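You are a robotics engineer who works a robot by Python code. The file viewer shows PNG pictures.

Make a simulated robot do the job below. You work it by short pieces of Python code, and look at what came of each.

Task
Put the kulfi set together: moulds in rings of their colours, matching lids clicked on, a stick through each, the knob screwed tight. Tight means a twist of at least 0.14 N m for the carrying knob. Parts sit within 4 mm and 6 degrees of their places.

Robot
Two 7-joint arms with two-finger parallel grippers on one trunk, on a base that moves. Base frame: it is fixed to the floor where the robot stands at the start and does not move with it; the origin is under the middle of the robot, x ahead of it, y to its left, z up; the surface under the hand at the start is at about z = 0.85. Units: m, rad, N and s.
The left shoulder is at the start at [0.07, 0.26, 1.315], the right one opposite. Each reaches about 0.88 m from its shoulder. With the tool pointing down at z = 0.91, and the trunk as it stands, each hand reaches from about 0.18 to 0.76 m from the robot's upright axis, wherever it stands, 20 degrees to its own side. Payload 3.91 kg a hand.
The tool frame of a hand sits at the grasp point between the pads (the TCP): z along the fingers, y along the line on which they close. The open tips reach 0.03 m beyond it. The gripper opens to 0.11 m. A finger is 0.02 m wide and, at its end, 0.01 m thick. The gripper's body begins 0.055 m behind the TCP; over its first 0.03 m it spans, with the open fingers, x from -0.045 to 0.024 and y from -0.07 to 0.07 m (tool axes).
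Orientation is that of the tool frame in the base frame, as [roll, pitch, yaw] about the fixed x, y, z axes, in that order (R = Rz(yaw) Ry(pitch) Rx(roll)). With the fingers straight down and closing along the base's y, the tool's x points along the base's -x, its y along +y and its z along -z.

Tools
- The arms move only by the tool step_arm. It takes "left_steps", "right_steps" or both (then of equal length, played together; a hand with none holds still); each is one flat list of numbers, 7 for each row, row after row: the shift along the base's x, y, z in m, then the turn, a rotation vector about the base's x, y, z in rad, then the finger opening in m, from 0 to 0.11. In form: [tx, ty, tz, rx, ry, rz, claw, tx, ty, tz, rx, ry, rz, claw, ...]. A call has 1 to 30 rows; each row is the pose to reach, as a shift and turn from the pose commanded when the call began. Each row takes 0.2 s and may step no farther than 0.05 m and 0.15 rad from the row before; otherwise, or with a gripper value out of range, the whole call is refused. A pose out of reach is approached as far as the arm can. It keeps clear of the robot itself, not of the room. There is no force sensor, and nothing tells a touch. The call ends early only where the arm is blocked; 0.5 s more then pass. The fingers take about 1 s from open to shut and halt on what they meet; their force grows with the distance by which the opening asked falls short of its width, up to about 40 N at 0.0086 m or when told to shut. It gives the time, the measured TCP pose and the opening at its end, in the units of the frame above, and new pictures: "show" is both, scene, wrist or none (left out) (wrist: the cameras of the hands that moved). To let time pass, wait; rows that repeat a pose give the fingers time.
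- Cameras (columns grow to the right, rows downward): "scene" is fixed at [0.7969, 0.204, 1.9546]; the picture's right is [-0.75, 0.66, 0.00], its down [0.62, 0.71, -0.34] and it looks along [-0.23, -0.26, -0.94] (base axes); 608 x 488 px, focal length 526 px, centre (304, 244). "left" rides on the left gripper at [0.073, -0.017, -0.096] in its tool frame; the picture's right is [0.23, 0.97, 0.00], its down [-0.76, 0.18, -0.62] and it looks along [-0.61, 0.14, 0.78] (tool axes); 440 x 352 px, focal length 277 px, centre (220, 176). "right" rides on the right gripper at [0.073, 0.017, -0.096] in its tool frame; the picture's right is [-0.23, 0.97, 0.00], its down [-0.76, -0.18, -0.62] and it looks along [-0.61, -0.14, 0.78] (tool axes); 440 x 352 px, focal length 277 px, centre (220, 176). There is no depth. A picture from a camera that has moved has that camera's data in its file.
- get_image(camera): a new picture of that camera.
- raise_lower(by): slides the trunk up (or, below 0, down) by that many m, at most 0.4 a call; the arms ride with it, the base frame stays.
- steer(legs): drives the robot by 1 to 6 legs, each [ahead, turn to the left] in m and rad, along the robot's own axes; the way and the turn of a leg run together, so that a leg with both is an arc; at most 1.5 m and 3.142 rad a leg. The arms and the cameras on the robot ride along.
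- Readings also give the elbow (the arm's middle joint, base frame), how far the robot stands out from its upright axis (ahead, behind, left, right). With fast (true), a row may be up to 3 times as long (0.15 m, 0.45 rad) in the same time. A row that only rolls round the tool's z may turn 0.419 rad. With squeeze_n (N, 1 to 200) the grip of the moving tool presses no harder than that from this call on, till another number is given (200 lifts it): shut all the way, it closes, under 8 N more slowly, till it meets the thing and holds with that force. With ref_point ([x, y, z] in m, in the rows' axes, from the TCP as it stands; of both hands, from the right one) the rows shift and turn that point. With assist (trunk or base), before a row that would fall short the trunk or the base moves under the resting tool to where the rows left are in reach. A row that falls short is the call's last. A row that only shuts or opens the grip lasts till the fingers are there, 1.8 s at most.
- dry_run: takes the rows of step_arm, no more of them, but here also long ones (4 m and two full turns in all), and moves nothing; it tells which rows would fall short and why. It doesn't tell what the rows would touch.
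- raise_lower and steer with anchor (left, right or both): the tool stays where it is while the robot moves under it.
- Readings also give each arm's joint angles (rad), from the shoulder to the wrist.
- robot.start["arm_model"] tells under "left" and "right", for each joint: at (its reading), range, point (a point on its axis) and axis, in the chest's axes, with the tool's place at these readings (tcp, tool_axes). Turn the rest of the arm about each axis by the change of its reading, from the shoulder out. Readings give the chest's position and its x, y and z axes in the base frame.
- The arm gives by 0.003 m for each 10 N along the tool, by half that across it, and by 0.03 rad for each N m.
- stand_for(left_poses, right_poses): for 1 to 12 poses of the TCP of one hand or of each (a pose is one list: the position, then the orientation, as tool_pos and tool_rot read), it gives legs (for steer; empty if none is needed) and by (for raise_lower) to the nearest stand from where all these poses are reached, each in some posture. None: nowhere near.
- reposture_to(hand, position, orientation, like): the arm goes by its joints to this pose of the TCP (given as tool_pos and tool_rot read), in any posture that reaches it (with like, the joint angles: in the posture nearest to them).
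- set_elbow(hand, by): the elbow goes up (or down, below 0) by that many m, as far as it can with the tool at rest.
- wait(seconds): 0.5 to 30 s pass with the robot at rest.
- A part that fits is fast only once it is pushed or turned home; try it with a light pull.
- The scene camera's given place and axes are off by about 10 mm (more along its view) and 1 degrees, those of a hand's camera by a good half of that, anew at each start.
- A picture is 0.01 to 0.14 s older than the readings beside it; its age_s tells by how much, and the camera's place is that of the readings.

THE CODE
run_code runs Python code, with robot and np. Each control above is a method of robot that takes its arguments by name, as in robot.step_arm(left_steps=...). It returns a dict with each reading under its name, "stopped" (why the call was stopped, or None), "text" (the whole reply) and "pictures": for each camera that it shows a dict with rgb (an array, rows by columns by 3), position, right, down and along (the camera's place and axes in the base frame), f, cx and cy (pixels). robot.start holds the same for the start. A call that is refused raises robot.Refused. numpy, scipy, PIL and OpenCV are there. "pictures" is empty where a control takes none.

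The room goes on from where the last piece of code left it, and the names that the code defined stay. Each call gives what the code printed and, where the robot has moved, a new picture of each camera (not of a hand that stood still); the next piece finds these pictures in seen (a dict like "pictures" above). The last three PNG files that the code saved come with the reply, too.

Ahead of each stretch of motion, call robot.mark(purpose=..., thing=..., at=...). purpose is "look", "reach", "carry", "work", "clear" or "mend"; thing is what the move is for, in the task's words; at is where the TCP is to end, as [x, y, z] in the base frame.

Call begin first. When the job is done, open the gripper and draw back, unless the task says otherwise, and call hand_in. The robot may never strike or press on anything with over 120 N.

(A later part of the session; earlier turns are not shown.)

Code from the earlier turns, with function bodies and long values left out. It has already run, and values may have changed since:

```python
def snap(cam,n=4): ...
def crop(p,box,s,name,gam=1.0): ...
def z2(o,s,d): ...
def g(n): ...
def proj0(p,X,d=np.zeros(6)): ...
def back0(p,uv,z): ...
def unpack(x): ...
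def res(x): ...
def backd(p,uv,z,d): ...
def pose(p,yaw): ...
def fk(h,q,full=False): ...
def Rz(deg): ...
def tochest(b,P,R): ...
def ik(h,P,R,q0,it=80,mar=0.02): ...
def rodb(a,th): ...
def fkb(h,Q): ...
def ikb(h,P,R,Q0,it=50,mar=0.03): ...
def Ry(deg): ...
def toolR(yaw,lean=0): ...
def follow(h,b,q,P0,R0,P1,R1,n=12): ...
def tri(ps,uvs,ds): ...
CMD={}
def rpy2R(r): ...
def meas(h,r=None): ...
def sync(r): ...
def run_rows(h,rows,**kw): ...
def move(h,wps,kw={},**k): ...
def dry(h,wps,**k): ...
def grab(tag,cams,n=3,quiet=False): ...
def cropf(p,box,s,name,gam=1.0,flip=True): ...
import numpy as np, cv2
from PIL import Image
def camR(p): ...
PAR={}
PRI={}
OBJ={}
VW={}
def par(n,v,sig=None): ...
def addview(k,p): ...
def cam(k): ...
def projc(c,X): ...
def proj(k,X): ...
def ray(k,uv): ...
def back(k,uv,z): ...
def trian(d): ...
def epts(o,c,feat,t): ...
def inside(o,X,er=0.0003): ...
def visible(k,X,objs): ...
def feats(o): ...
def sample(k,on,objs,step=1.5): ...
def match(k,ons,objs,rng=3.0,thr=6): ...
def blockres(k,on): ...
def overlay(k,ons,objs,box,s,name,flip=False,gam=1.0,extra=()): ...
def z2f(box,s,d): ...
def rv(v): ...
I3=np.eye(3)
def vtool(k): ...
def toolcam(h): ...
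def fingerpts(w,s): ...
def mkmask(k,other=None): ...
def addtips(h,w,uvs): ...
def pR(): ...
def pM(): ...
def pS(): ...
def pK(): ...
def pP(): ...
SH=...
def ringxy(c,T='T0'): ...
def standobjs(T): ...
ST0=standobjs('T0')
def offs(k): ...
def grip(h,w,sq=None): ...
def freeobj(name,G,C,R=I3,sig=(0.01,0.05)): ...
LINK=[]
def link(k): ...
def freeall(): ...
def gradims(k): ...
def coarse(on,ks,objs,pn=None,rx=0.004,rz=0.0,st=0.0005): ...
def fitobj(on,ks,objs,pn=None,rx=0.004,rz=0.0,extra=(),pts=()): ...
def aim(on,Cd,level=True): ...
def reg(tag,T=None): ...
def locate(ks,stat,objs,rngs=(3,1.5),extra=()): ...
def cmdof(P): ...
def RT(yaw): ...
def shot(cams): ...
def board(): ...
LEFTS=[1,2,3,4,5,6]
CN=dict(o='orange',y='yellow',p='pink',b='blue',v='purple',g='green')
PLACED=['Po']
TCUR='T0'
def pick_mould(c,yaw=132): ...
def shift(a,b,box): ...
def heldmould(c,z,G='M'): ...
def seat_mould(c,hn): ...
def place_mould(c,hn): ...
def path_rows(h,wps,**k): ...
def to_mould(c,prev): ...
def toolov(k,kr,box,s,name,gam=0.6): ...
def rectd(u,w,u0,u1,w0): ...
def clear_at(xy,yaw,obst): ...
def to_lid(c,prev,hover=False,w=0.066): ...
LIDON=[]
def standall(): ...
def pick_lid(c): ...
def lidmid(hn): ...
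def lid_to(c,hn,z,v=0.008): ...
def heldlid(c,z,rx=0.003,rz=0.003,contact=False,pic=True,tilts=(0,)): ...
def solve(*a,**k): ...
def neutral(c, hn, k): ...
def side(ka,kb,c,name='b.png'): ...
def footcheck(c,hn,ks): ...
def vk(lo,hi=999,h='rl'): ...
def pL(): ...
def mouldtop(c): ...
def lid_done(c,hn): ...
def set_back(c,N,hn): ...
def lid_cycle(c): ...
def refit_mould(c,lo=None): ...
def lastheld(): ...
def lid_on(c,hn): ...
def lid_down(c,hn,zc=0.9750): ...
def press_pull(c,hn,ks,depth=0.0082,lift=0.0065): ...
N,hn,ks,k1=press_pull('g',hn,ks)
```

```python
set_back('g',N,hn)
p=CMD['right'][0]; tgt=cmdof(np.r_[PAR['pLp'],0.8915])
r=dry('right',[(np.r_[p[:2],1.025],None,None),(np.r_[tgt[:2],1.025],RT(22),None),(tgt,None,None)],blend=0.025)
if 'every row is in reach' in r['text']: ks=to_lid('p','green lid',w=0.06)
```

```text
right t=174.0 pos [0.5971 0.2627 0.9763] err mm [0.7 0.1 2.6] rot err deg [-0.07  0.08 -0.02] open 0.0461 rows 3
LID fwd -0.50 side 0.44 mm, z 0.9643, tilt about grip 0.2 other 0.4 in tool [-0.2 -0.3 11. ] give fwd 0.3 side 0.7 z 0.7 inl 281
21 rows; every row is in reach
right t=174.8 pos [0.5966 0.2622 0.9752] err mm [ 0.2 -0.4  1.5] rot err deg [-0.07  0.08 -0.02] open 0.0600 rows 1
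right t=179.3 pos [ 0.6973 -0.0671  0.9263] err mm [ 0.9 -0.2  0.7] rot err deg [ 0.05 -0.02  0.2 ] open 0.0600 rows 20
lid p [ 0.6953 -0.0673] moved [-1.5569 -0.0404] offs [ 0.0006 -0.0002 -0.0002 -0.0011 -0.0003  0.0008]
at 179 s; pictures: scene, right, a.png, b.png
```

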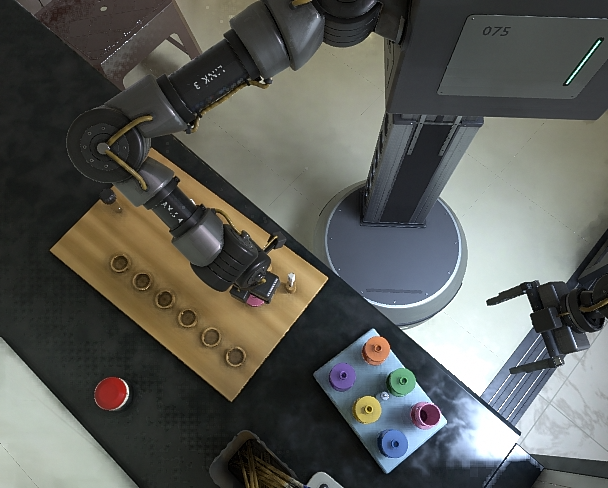

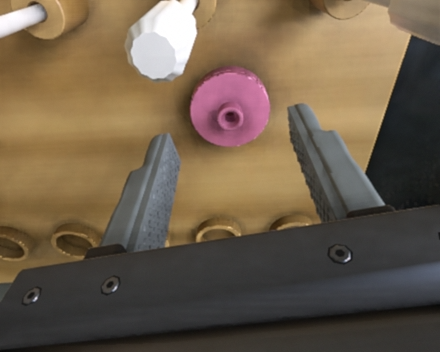

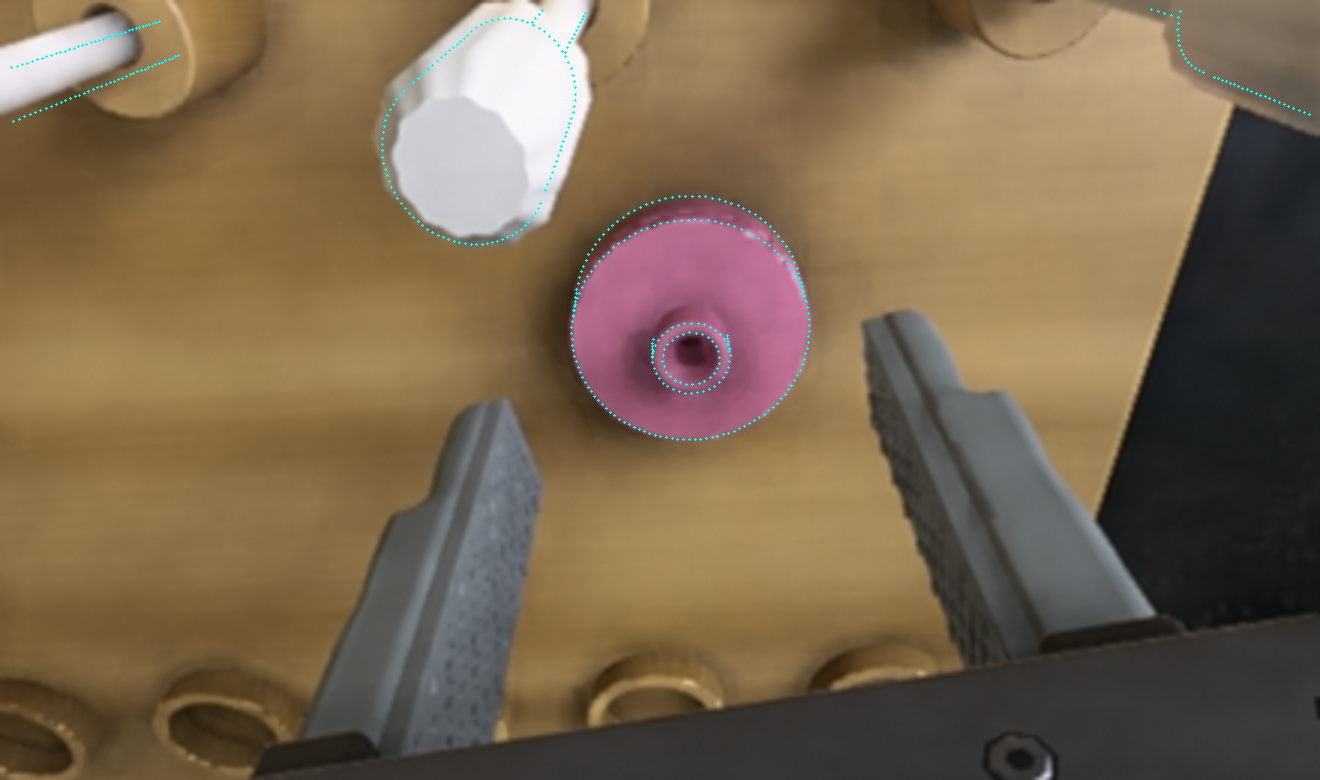

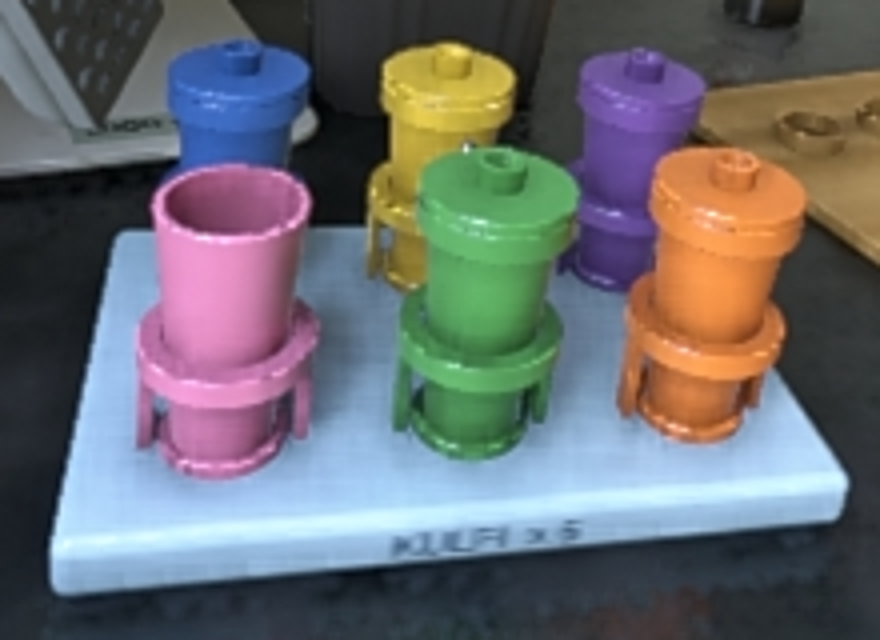

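```python
hn,ks=lid_cycle('p')
```

```text
mould p [ -0.9    0.47   0.06   2.07 -10.59] [0.06 0.07 0.07 2.3  2.41] 44
right t=180.5 pos [ 0.6943 -0.067   0.8931] err mm [-0.5 -0.   1.9] rot err deg [ 0.05 -0.02  0.2 ] open 0.0562 rows 3
right t=181.6 pos [ 0.6942 -0.0674  0.8936] err mm [-0.6 -0.4  2.4] rot err deg [ 0.05 -0.02  0.2 ] open 0.0468 rows 1
right t=186.0 pos [0.6003 0.3373 0.9953] err mm [-0.4 -1.3  1.7] rot err deg [ 0.05  0.12 -0.02] open 0.0467 rows 20
LID fwd 1.51 side 0.21 mm, z 0.9831, tilt about grip 0.5 other -0.5 in tool [-0.7 -0.2 11.7] give fwd 0.7 side -0.2 z 0.3 inl 243
right t=186.9 pos [0.5998 0.3375 0.9876] err mm [-0.4 -0.1  2.1] rot err deg [ 0.05 -0.05 -0.02] open 0.0467 rows 2
LID fwd 1.54 side -0.57 mm, z 0.9751, tilt about grip 0.6 other -0.4 in tool [-0.7 -0.2 11.6] give fwd 1.0 side 0.1 z 0.3 inl 255
left over [ 0.6224 -0.3706]
right t=187.5 pos [0.6005 0.3375 0.9866] err mm [-0.2  0.2  2.6] rot err deg [-0.03  0.04 -0.08] open 0.0467 rows 2
LID fwd 0.93 side -0.18 mm, z 0.9737, tilt about grip 0.6 other -0.3 in tool [-0.6 -0.2 11.5] give fwd 1.1 side 0.3 z 0.3 inl 255
left over [-0.0731 -0.1829]
right t=188.6 pos [0.5996 0.3374 0.9772] err mm [-1.1  0.1  2.9] rot err deg [ 0.05 -0.05 -0.02] open 0.0467 rows 3
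LID fwd 0.79 side -0.53 mm, z 0.9645, tilt about grip 0.5 other -0.6 in tool [-0.7 -0.2 11.7] give fwd 0.9 side -0.1 z 0.9 inl 262
at 189 s; pictures: scene, right, a.png, b.png
```

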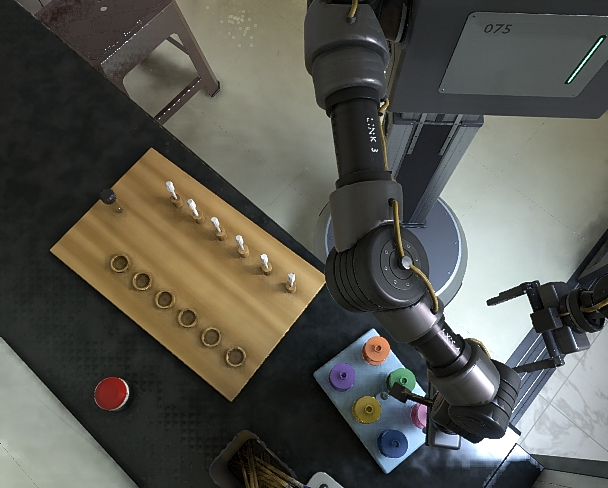

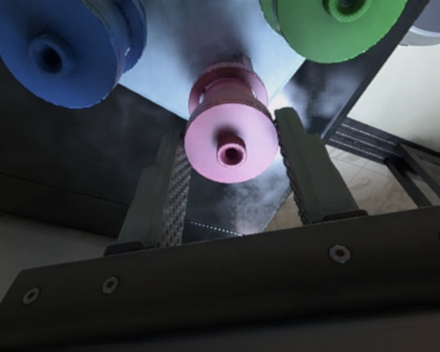

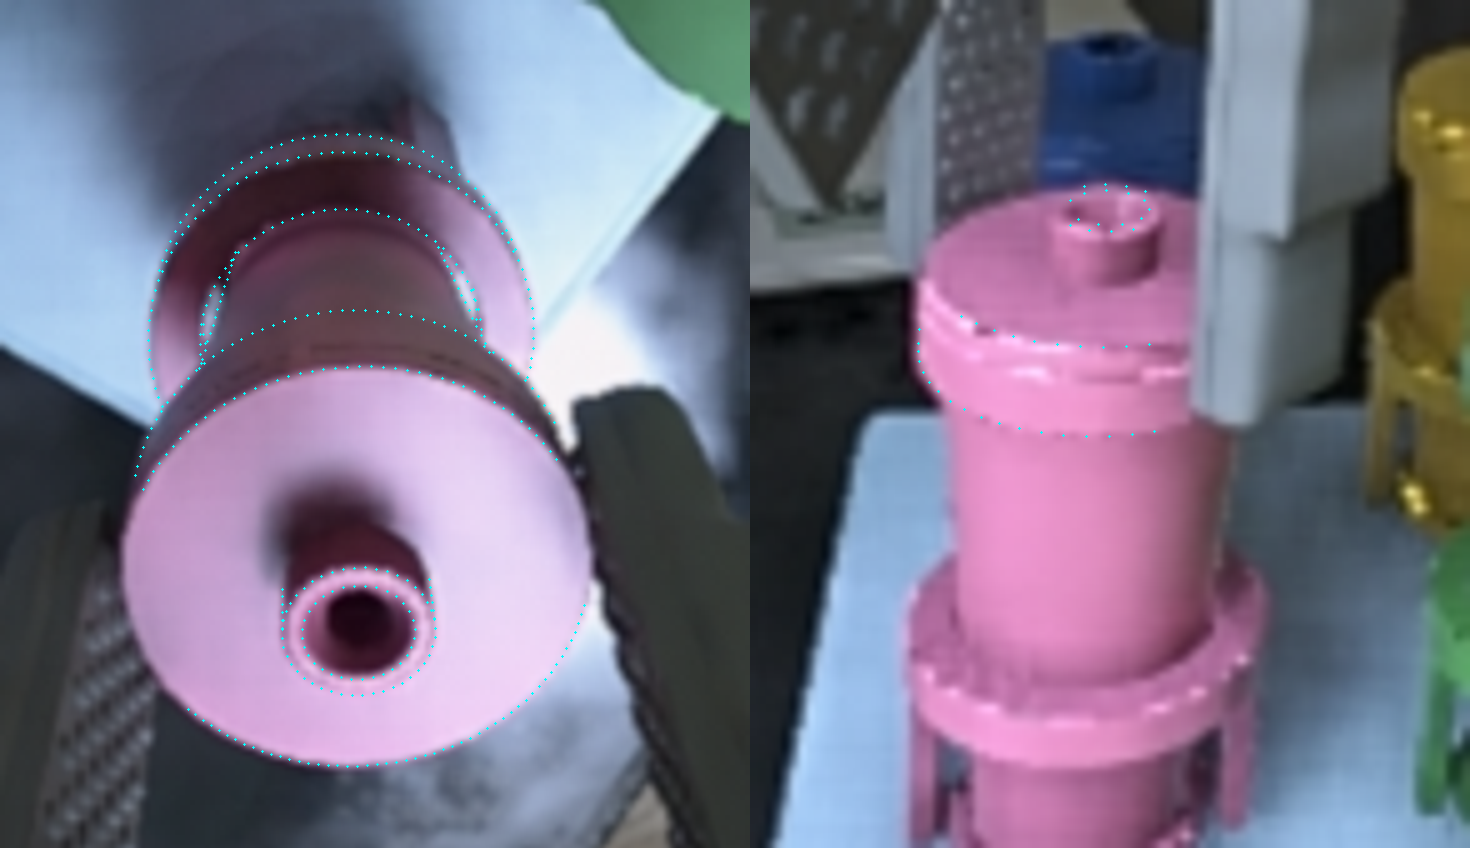

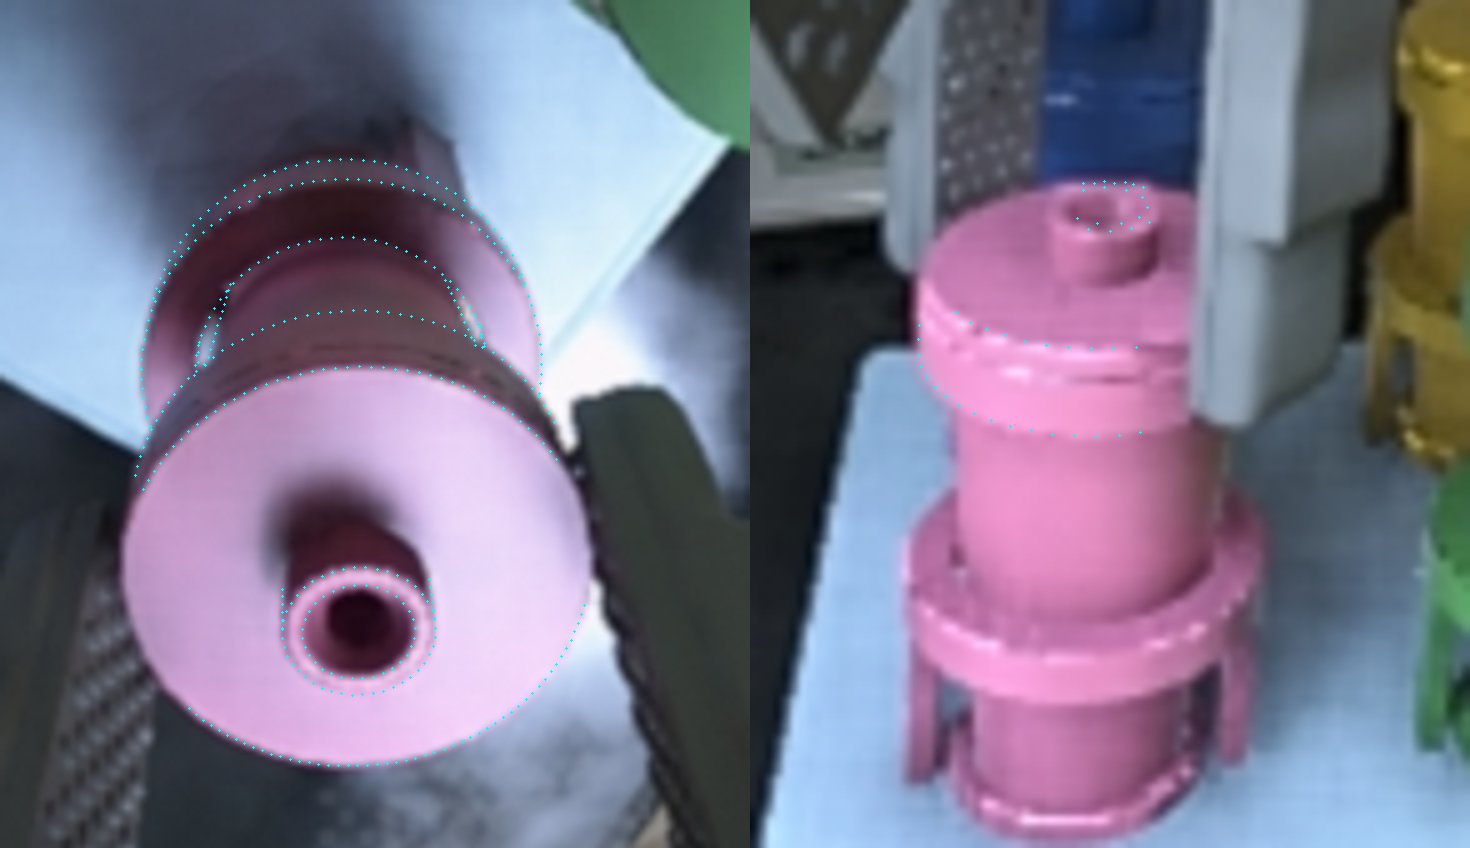

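```python
N,hn,ks,k1=press_pull('p',hn,ks)
```

```text
right t=189.3 pos [0.5999 0.3373 0.9769] err mm [-1.3  0.1 10.1] rot err deg [ 0.14  0.02 -0.08] open 0.0467 rows 3
LID fwd 0.68 side -0.32 mm, z 0.9640, tilt about grip 0.7 other -0.4 in tool [-0.7 -0.2 11.7] give fwd 1.1 side -0.1 z 8.0 inl 255
right t=190.3 pos [0.601  0.3375 0.9823] err mm [-0.2  0.3  0.8] rot err deg [ 0.14  0.02 -0.08] open 0.0467 rows 3
LID fwd 0.04 side 0.05 mm, z 0.9707, tilt about grip 0.7 other -0.5 in tool [-0.7 -0.3 11.7] give fwd 0.4 side 0.2 z 0.0 inl 259
mould top err [ 0.   -0.01] foot err [0.01 0.13] sd tilt mm [0.49 0.59]
at 190 s; pictures: scene, right, a.png, b.png
```

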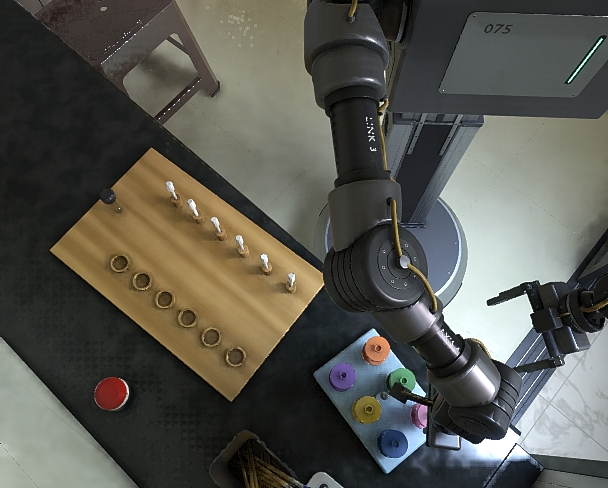

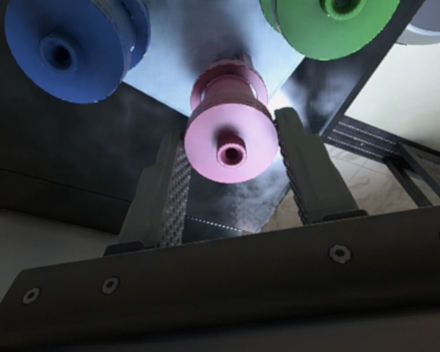

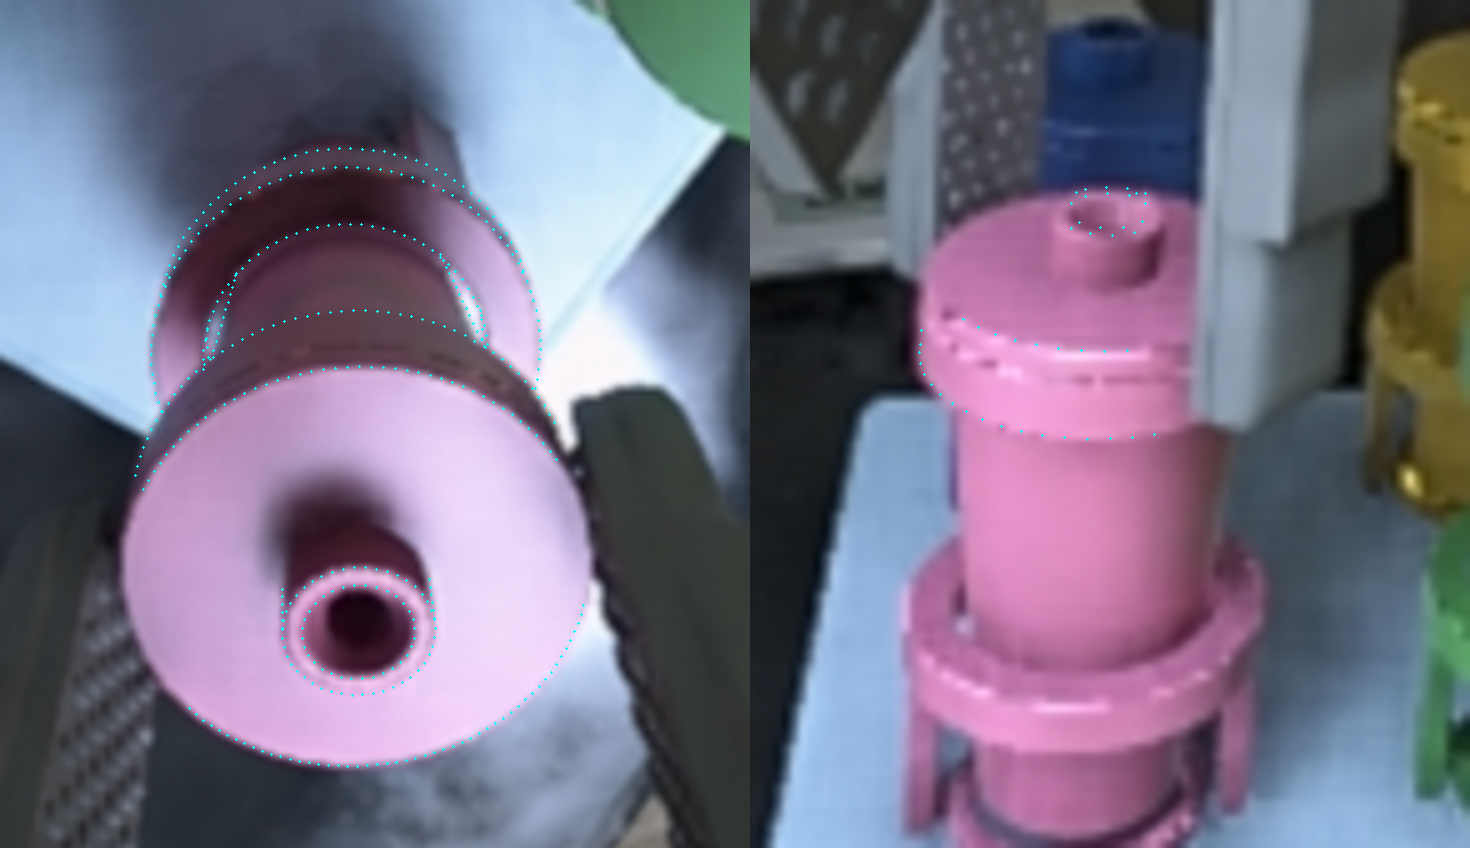

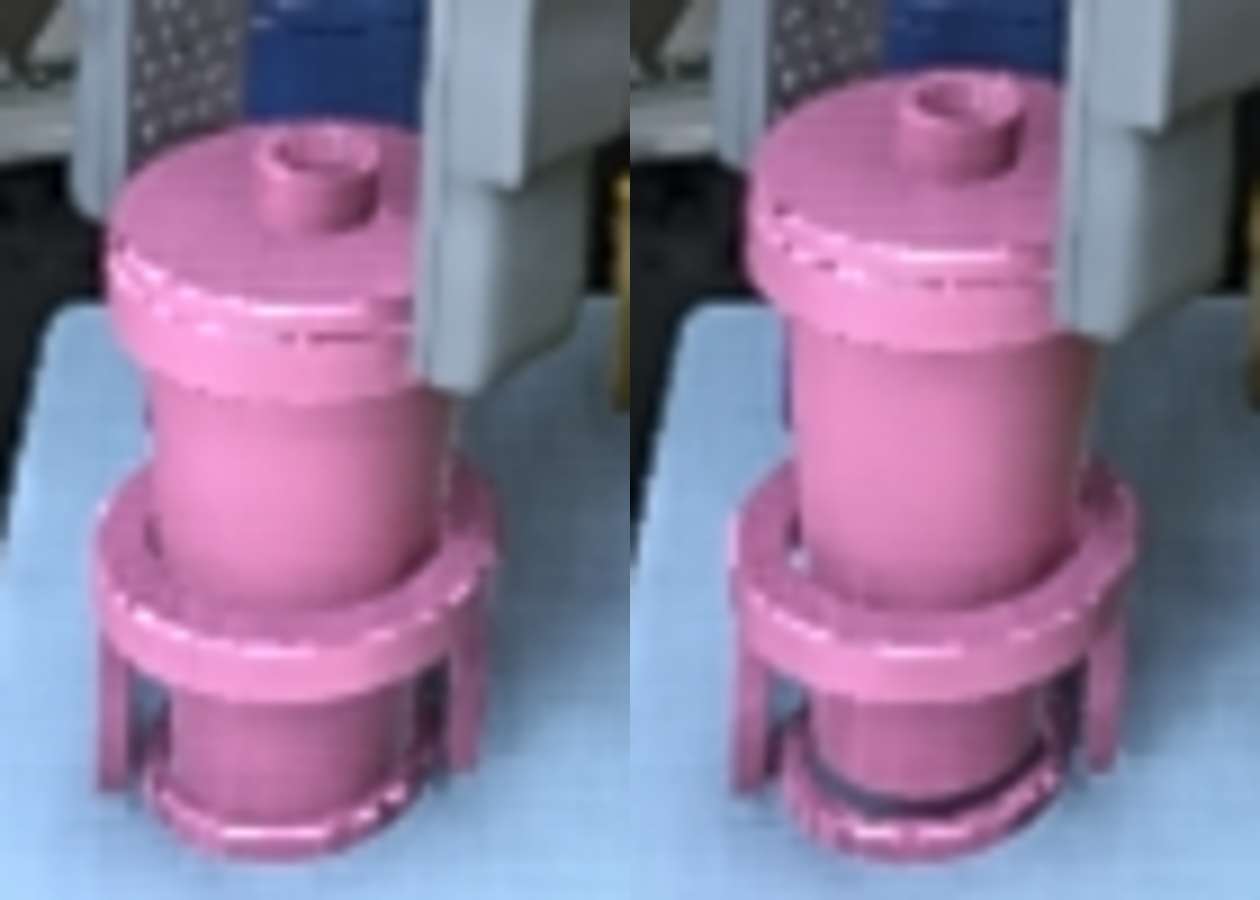

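```python
set_back('p',N,hn)
par('dS',[0.0052,0.002,0.0069,0.026,0.0026,0.1,0.0055],[0.001,0.001,0.001,0.003,0.0005,0.002,0.001])
def pS(): a0,ch,a,h,b,l,a1=PAR['dS']; return [(0,0),(a0,0),(a,-ch),(a,-h+ch),(a1,-h),(b,-h),(b,-l),(0,-l)]
SH['S']=dict(prof=pS,circ=[1,2,3],sil=[(2,3),(5,6)],silonly=[2,3],d='dS')
par('dO',[0.011,0.0036,0.888],[0.001,0.001,0.004])
def pO(): a,b,z=PAR['dO']; return [(b,0),(a,0),(a,0.859-z),(b,0.859-z)]
r0=np.array([0.6955,-0.3515]); r1=np.array([0.6275,-0.0305]); par('row',np.r_[r0,(r1-r0)/5])
for i in range(1,7):
    freeobj('S%d'%i,'S',np.r_[PAR['pS%d'%i],0.96],sig=(0.003,0.05)); PRI['oS%d'%i][1][2]=0.001
    OBJ['O%d'%i]=dict(prof=pO,circ=[0,1],sil=[(1,2)],d='dO',deps=['row','dO'],pose=(lambda i=i:(np.r_[PAR['row'][:2]+(i-1)*PAR['row'][2:],PAR['dO'][2]],I3)))
SS=['S%d'%i for i in range(1,7)]; OO=['O%d'%i for i in range(1,7)]
LH=[k for k in VW if k[-1]=='r' and VW[k]['tool'][0][2]<0.93]; print(LH)
print(trian({'35r':(220/3,205/3),LH[4]:(637/3,665/3)}),trian({'35r':(610/3,78/3),'0r':(110+627/4,20+383/4)}),trian({LH[5]:(103/3,38/3),'0r':(110+997/4,20+233/4)}))
print('tops',trian({'35r':(552/3,294/3),'0r':(110+650/4,20+493/4)}),back(LH[5],(459/3,167/3),0.96))
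Image.fromarray(np.vstack([overlay(k,SS+OO,SS+OO,(0,0,440,130),3,None) for k in ('35r',LH[5])]+[overlay('0r',SS+OO,SS+OO,(200,35,420,170),6,None)])).save('a.png')
```

```text
right t=191.1 pos [0.601  0.3374 0.9759] err mm [-0.2  0.2  1.6] rot err deg [ 0.05 -0.05 -0.02] open 0.0467 rows 3
LID fwd 0.02 side -0.23 mm, z 0.9644, tilt about grip 0.5 other -0.4 in tool [-0.6 -0.2 11.5] give fwd 0.6 side -0.0 z 0.7 inl 249
['27r', '35r', '42r', '50r', '57r', '64r']
[ 0.6959 -0.3525  0.8878] [ 0.6817 -0.2872  0.8877] [ 0.6538 -0.1584  0.8908]
tops [ 0.6843 -0.289   0.9596] [ 0.6422 -0.0956  0.96  ]
at 191 s; pictures: scene, right, a.png
```

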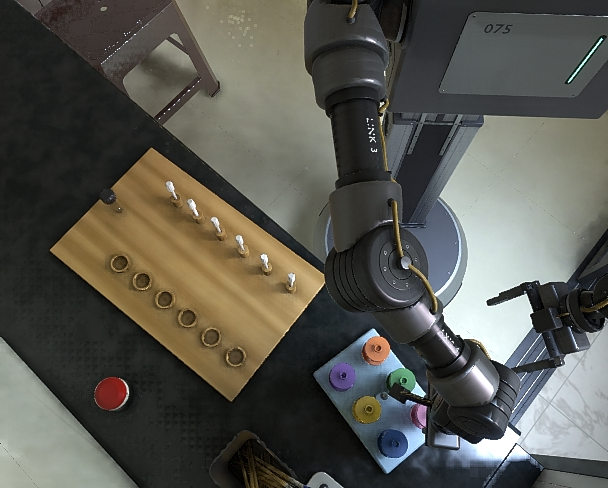

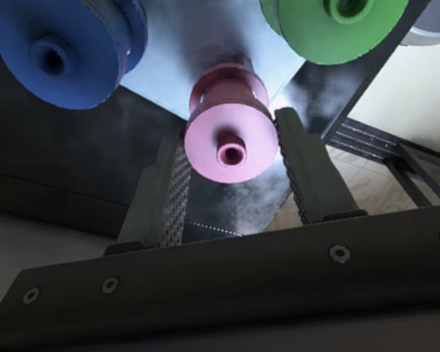

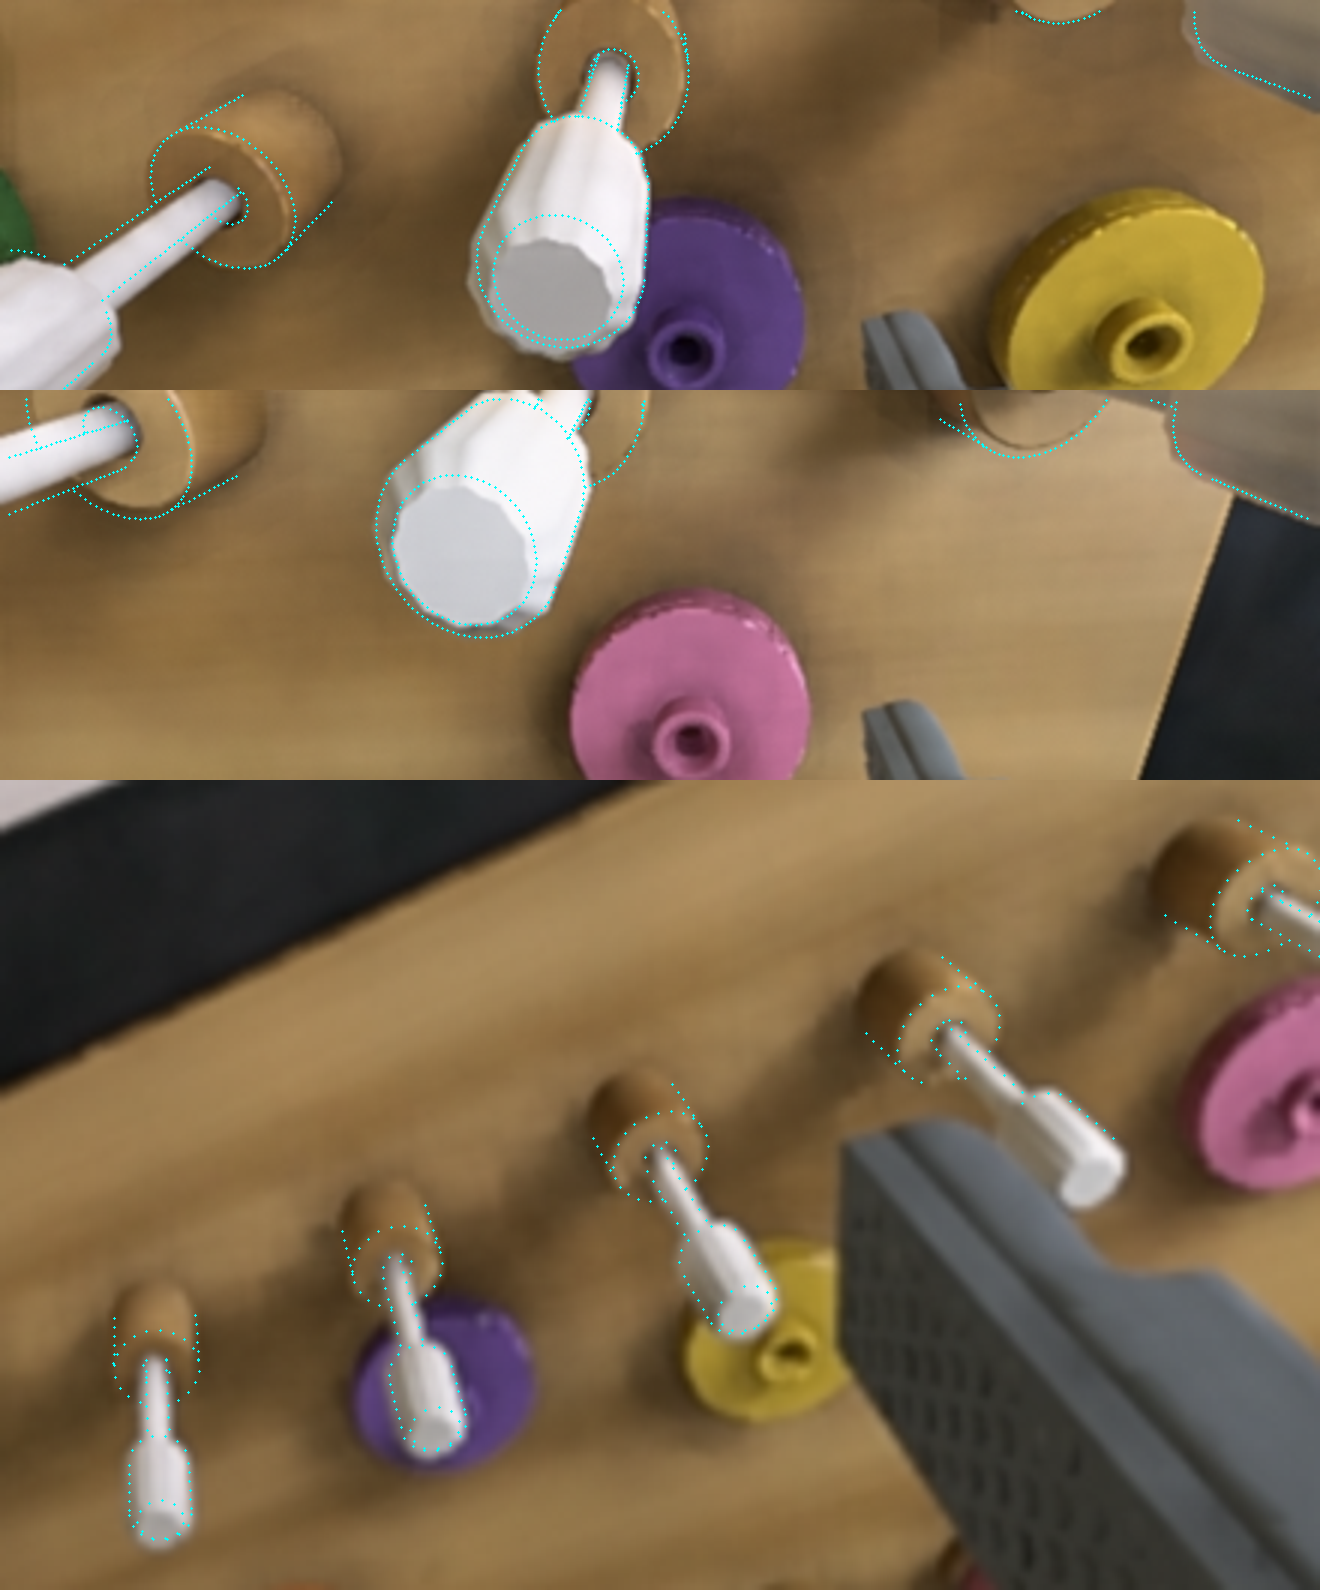

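```python
KS=['0r','0l','0s','35r','42r','57r','64r','27r']
obS=SS+OO
for rng in (3,2,1.5):
    for k in KS: match(k,OO,obS,rng=rng)
    solve(['row','dO'],keys=[(k,o) for k in KS for o in OO],pts=[],it=3)
print(PAR['row'],PAR['dO'])
def sock(i): return PAR['row'][:2]+(i-1)*PAR['row'][2:]
def sockpt(i):
    def f():
        C,R=OBJ['S%d'%i]['pose'](); a=C-R[:,2]*0.086; return (a[:2]-sock(i))/0.0004
    return (f,['oS%d'%i])
PAR['dS'][0]=0.0048
def init_stick(i,top):
    v=np.r_[top[:2]-sock(i),0.086]; v/=np.linalg.norm(v); w=np.cross([0,0,1],v); PAR['oS%d'%i][:2]=top[:2]; PAR['oS%d'%i][3:]=w[:2]
for i in range(1,7): init_stick(i,PAR['pS%d'%i])
init_stick(2,np.array([0.6843,-0.289])); init_stick(5,np.array([0.6422,-0.0956]))
for rng in (4,3,2,1.5):
    for k in KS: match(k,SS,obS,rng=rng)
    sd=solve(['o'+s_ for s_ in SS]+(['dS'] if rng<4 else []),keys=[(k,o) for k in KS for o in SS],pts=[sockpt(i) for i in range(1,7)],it=3)
print(PAR['dS']*1e3)
for i in range(1,7): print(i,PAR['oS%d'%i][:3],'top-sock',np.round((PAR['oS%d'%i][:2]-sock(i))*1e3,1),'tilt',np.round(np.degrees(PAR['oS%d'%i][3:]),1),np.round(sd['oS%d'%i]*1e3,1))
Image.fromarray(np.vstack([overlay(k,SS+OO,SS+OO,(0,0,440,130),3,None) for k in ('35r',LH[5])]+[overlay('0r',SS+OO,SS+OO,(200,35,420,170),6,None)])).save('a.png')
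```

```text
[ 0.6957 -0.3525 -0.0138  0.0646] [0.0108 0.0033 0.888 ]
[ 4.9131  3.3721  7.2059 29.0365  2.9558 99.9841  5.5   ]
1 [ 0.6932 -0.3517  0.9613] top-sock [-2.5  0.8] tilt [-0.4 -1.6] [0.2 0.3 0.5 5.6 3.4]
2 [ 0.6844 -0.2893  0.9615] top-sock [ 2.5 -1.4] tilt [1.  1.8] [0.1 0.1 0.3 1.8 3.8]
3 [ 0.6702 -0.2248  0.9606] top-sock [ 2.2 -1.5] tilt [1.  1.3] [0.1 0.1 0.3 4.2 4.6]
4 [ 0.6565 -0.1604  0.9613] top-sock [ 2.2 -1.6] tilt [0.8 1.8] [0.1 0.3 0.5 5.7 2.7]
5 [ 0.6426 -0.0955  0.9595] top-sock [ 2.1 -1.3] tilt [0.8 1.2] [0.1 0.1 0.3 2.1 3. ]
6 [ 0.6249 -0.0287  0.9607] top-sock [-1.8  1. ] tilt [-0.3 -0.8] [0.1 0.2 0.3 5.8 2.6]
at 191 s; pictures: a.png
```

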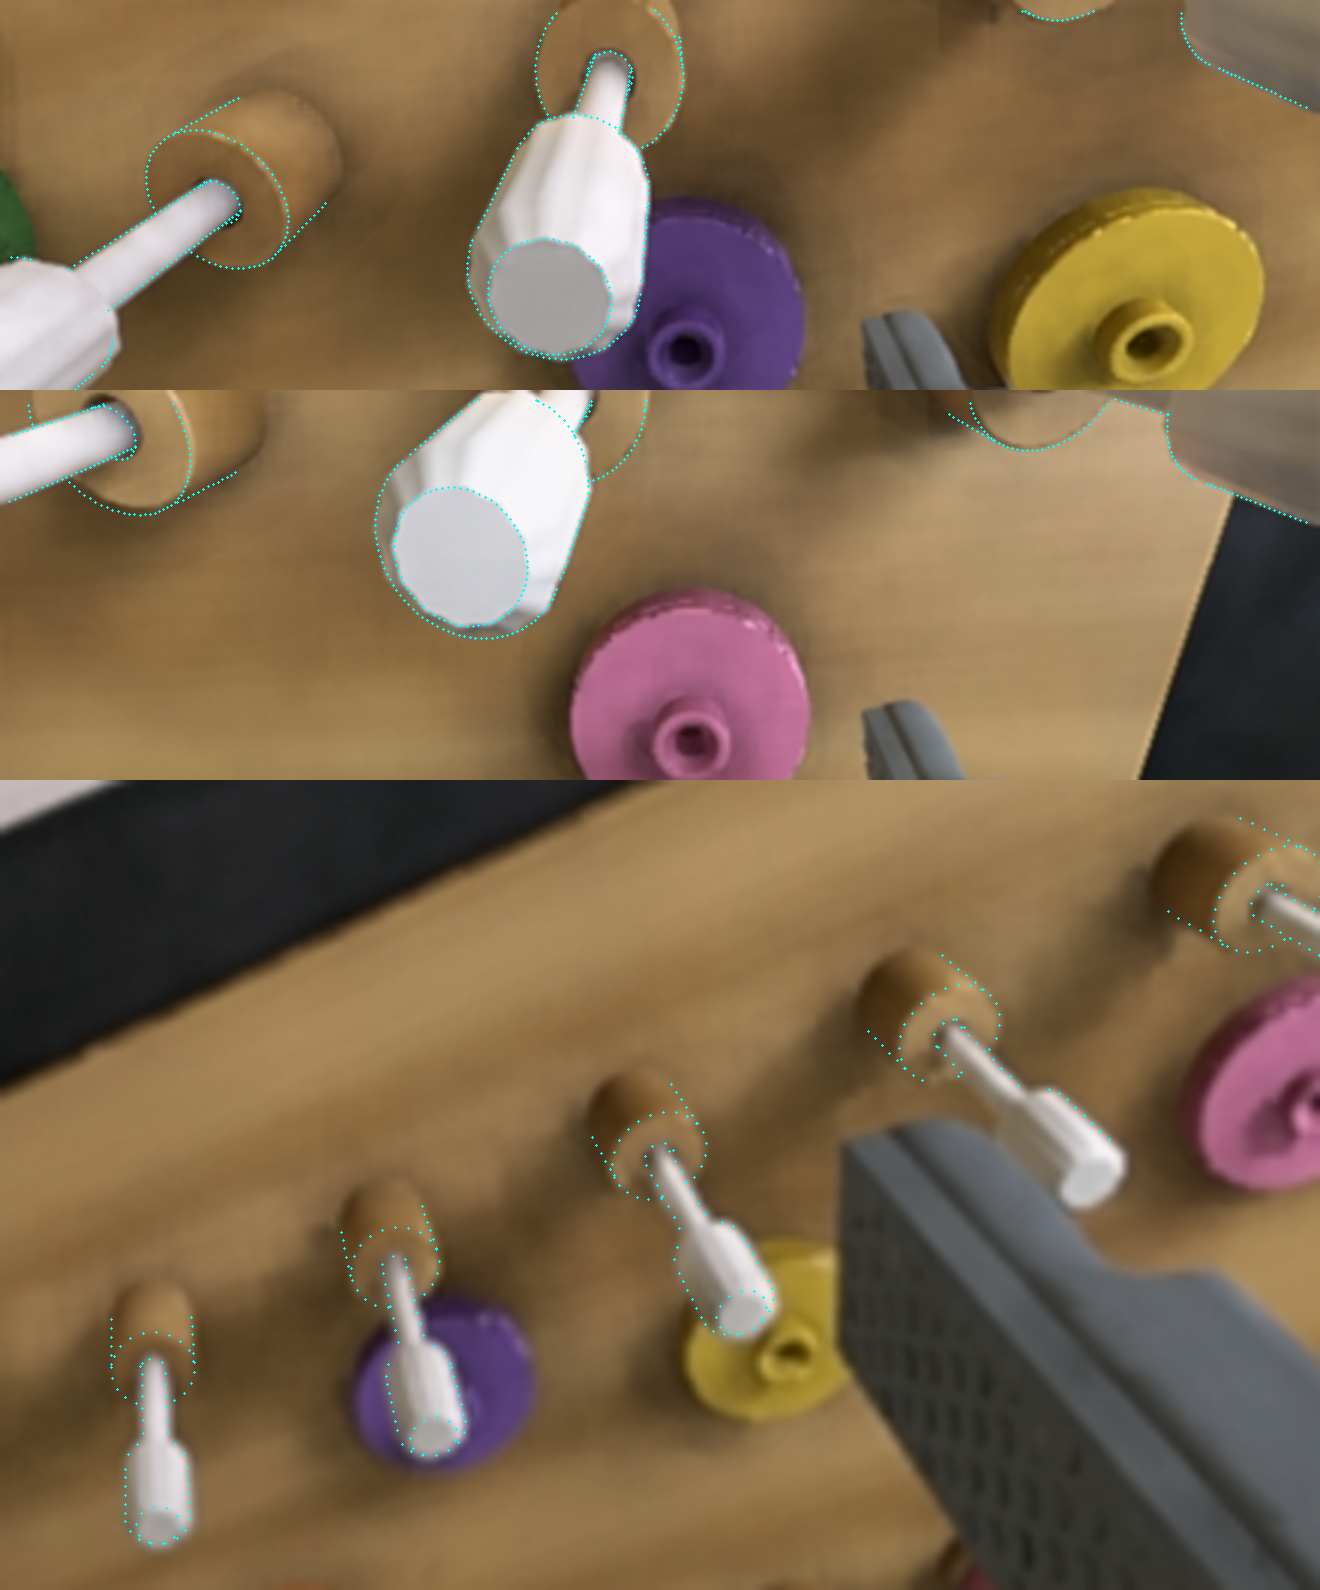

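```python
SYAW=59; STICKON=[]
def standall(): return ST0+PLACED+LIDON+STICKON
def to_stick(i,prev,w=0.036,zup=1.04,wrel=None):
    p=CMD['right'][0]; tgt=cmdof(np.r_[sock(i),0.967])
    robot.mark(purpose='clear',thing=prev,at=[p[0],p[1],zup])
    grip('right',wrel or w)
    robot.mark(purpose='reach',thing='stick',at=tgt.tolist())
    move('right',[(np.r_[p[:2],zup],None,None),(np.r_[p[:2]+0.25*(tgt-p)[:2],zup],RT(132-0.25*(132-SYAW)),None),(np.r_[tgt[:2],zup-0.01],RT(SYAW),w),(np.r_[tgt[:2],1.002],None,None)],blend=0.02)
    ks=shot(['right','left']); k=ks[0]; ob=['S%d'%j for j in LEFTS]+OO; p0=PAR['oS%d'%i].copy()
    locate([k],OO,ob,rngs=(4,2.5,1.5))
    fitobj('S%d'%i,[k],ob,rx=0.002,pts=[sockpt(i)])
    print('stick',i,PAR['oS%d'%i][:3],'moved',(PAR['oS%d'%i]-p0)[:3]*1e3,'offs',offs(k))
    overlay(k,ob,ob,(60,0,400,220),3,'a.png'); cropf(VW[ks[1]],(135,10,355,190),4,'b.png')
    return ks
ks=to_stick(6,'pink lid',zup=1.03,wrel=0.06)
```

```text
right t=191.7 pos [0.6019 0.3366 0.9755] err mm [ 0.7 -0.6  1.2] rot err deg [ 0.05 -0.05 -0.02] open 0.0608 rows 1
right t=195.0 pos [ 0.6261 -0.0299  1.0038] err mm [-0.1 -0.6  1.8] rot err deg [-0.04 -0.36 -0.3 ] open 0.0356 rows 14
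stick 6 [ 0.6259 -0.028   0.9601] moved [ 1.0292  0.7033 -0.6356] offs [ 0.0005  0.      0.0002 -0.0002 -0.0042 -0.002 ]
at 195 s; pictures: scene, right, a.png, b.png
```

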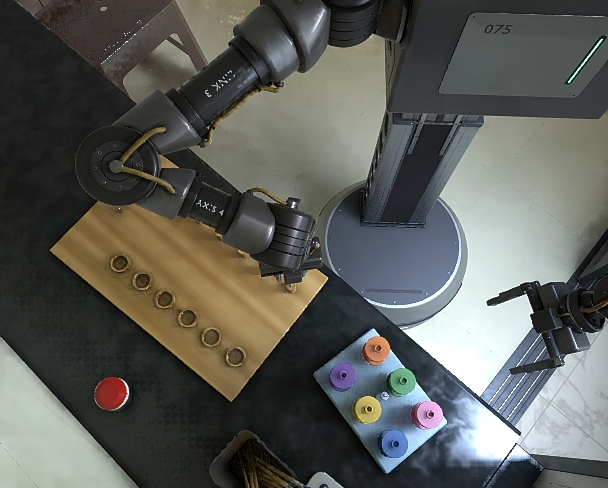

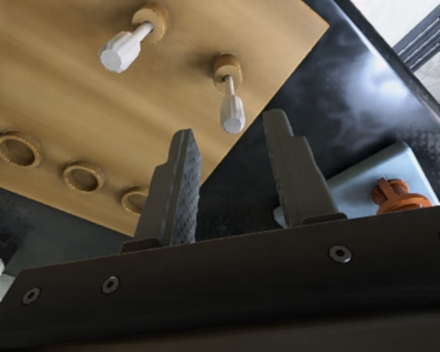

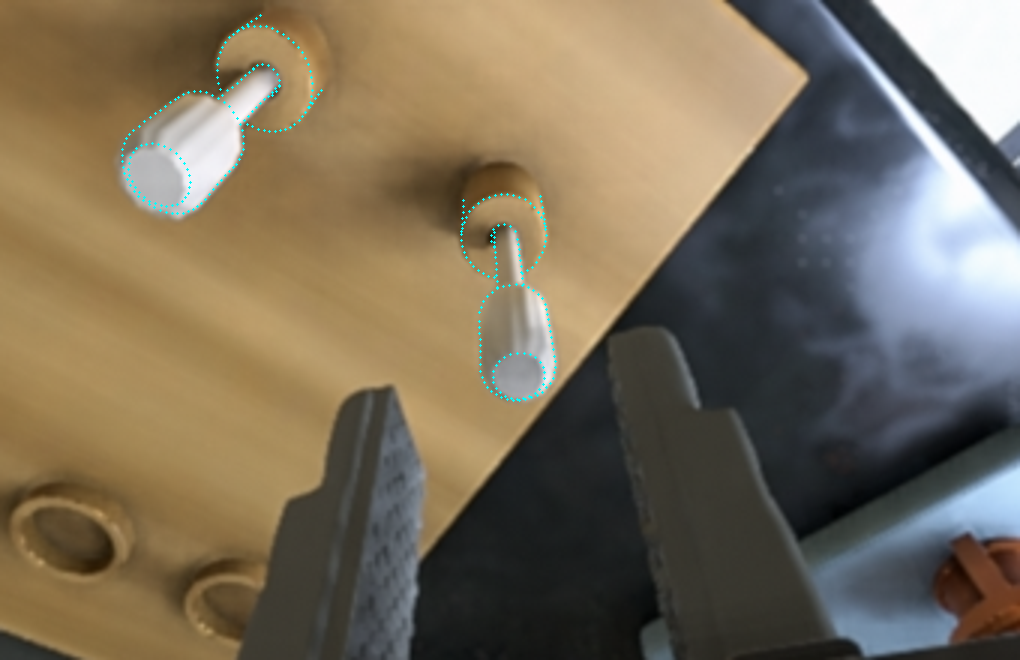

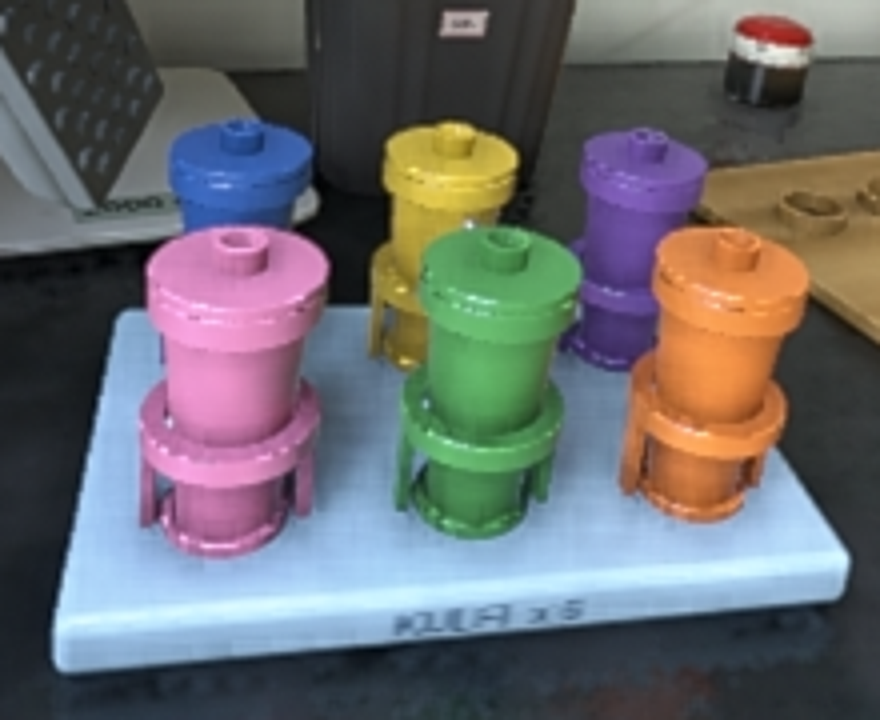

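```python
SH['Sh']=dict(SH['S'],circ=[1,2,3,6],silonly=[2,3,6])
def tipof(hn): C,R=OBJ[hn]['pose'](); return C-R[:,2]*PAR['dS'][5]
def heldstick(c,ztop,contact=False,pic='a.png',rx=0.003,rz=0.002,prev=None):
    ks=shot(['right','left']); hn='h'+ks[0][:-1]; xy=ringxy(c,TCUR)
    if contact: LINK[:]=[l for l in LINK if 'v'+ks[0] not in l[1]]
    P_,R_=vtool(ks[0]); freeobj(hn,'Sh',P_+R_@[0,0,0.006]); ob=standall()+[hn]
    locate(ks,ST0,ob,rngs=(4,2.5,1.5)); P_,R_=vtool(ks[0])
    if prev is None: C0,A0_=np.array([0,-0.0003,0.006]),np.array([0,0,-1.])
    else: C0,A0_=prev
    freeobj(hn,'Sh',P_+R_@C0,rv(np.cross([0,0,1],R_@A0_)),sig=(0.003,0.03))
    if prev is None:
        best=None; ax=-R_[:2,1]
        for tl in (-1.5,0,1.5):
            freeobj(hn,'Sh',P_+R_@C0,rv(np.r_[ax*np.radians(tl),0]),sig=(0.003,0.03))
            fitobj(hn,ks,ob,rx=rx,rz=rz); fitobj(hn,ks,ob,rx=0); sc=(np.abs(np.concatenate([blockres(k,hn) for k in ks]))<0.4).sum()
            if best is None or sc>best[0]: best=(sc,PAR['o'+hn].copy())
        PAR['o'+hn][:]=best[1]
    fitobj(hn,ks,ob,rx=0); fitobj('Q'+c,ks,ob,rx=0)
    C,R=OBJ[hn]['pose'](); t=tipof(hn); Q=PAR['oQ'+c][:3]; o_=offs(ks[0])-PAR['OFF']
    print('STICK top-hole',np.round((C[:2]-Q[:2])*1e3,2),'tip-hole',np.round((t-Q)*1e3,2),'top z %.4f'%C[2],'tilt',np.round(np.degrees(PAR['o'+hn][3:]),2),'in tool',np.round(R_.T@(C-P_)*1e3,1),'give',np.round(o_[:3]*1e3,1),'| lid',np.round((Q[:2]-xy)*1e3,2),'%.4f'%Q[2])
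    INH[hn]=(R_.T@(C-P_),R_.T@R[:,2])
    if pic:
        u=proj(ks[1],Q)[0].round().astype(int)
        a=overlay(ks[0],[hn,'Q'+c],ob,(170,25,300,195),5,None); b=overlay(ks[1],[hn,'Q'+c],ob,(u[0]-45,u[1]-36,u[0]+45,u[1]+106),6,None,flip=True)
        Image.fromarray(np.hstack([a[:848],b[:848]])).save(pic)
    return hn,ks
INH={}
def pick_stick(i,c):
    k=[k for k in VW if k[-1]=='r'][-1]
    tgt=np.r_[sock(i),0.967]-0.5*(offs(k)[:3]+PAR['OFF'][:3])+CMD['right'][1]@[0,0.0003,0]
    xy=ringxy(c,TCUR); h=cmdof(np.r_[xy,1.078]); 
    wps=[(np.r_[tgt[:2],1.01],None,None,0.02),(np.r_[tgt[:2],1.035],None,None),(np.r_[tgt[:2]+(h-tgt)[:2]*(0.10-tgt[1])/(h[1]-tgt[1]),1.094],RT(SYAW+(132-SYAW)*(0.10-tgt[1])/(h[1]-tgt[1])),None),(np.r_[h[:2],1.094],RT(132),None),(h,None,None,0.015)]
    robot.mark(purpose='reach',thing='stick',at=tgt.tolist())
    move('right',[(tgt,None,None)],vmax=0.018)
    r=grip('right',0.0,20)
    assert 0.010<r['right_opening']<0.016
    LEFTS.remove(i)
    assert 'every row is in reach' in dry('right',wps,blend=0.015)['text']
    robot.mark(purpose='carry',thing='stick for the '+CN[c]+' mould',at=[xy[0],xy[1],0.999])
    move('right',wps,blend=0.015)
    return heldstick(c,1.072)
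hn,ks=pick_stick(6,'p')
```

```text
right t=196.0 pos [ 0.6261 -0.0301  0.9674] err mm [ 0.1 -0.8  0.9] rot err deg [-0.09 -0.33 -0.02] open 0.0356 rows 3
right t=197.6 pos [ 0.626  -0.03    0.9669] err mm [ 0.  -0.7  0.4] rot err deg [-0.09 -0.33 -0.02] open 0.0133 rows 1
15 rows; every row is in reach
right t=201.1 pos [0.6014 0.3388 1.0766] err mm [ 0.7  0.2 -0.5] rot err deg [ 0.08 -0.18  0.15] open 0.0133 rows 15
STICK top-hole [0.82 2.13] tip-hole [1.11 2.35 6.07] top z 1.0704 tilt [ 0.13 -0.16] in tool [-0.4 -0.3  7.5] give [ 0.9  1.3 -0. ] | lid [ 0.06 -0.33] 0.9644
at 201 s; pictures: scene, right, a.png
```

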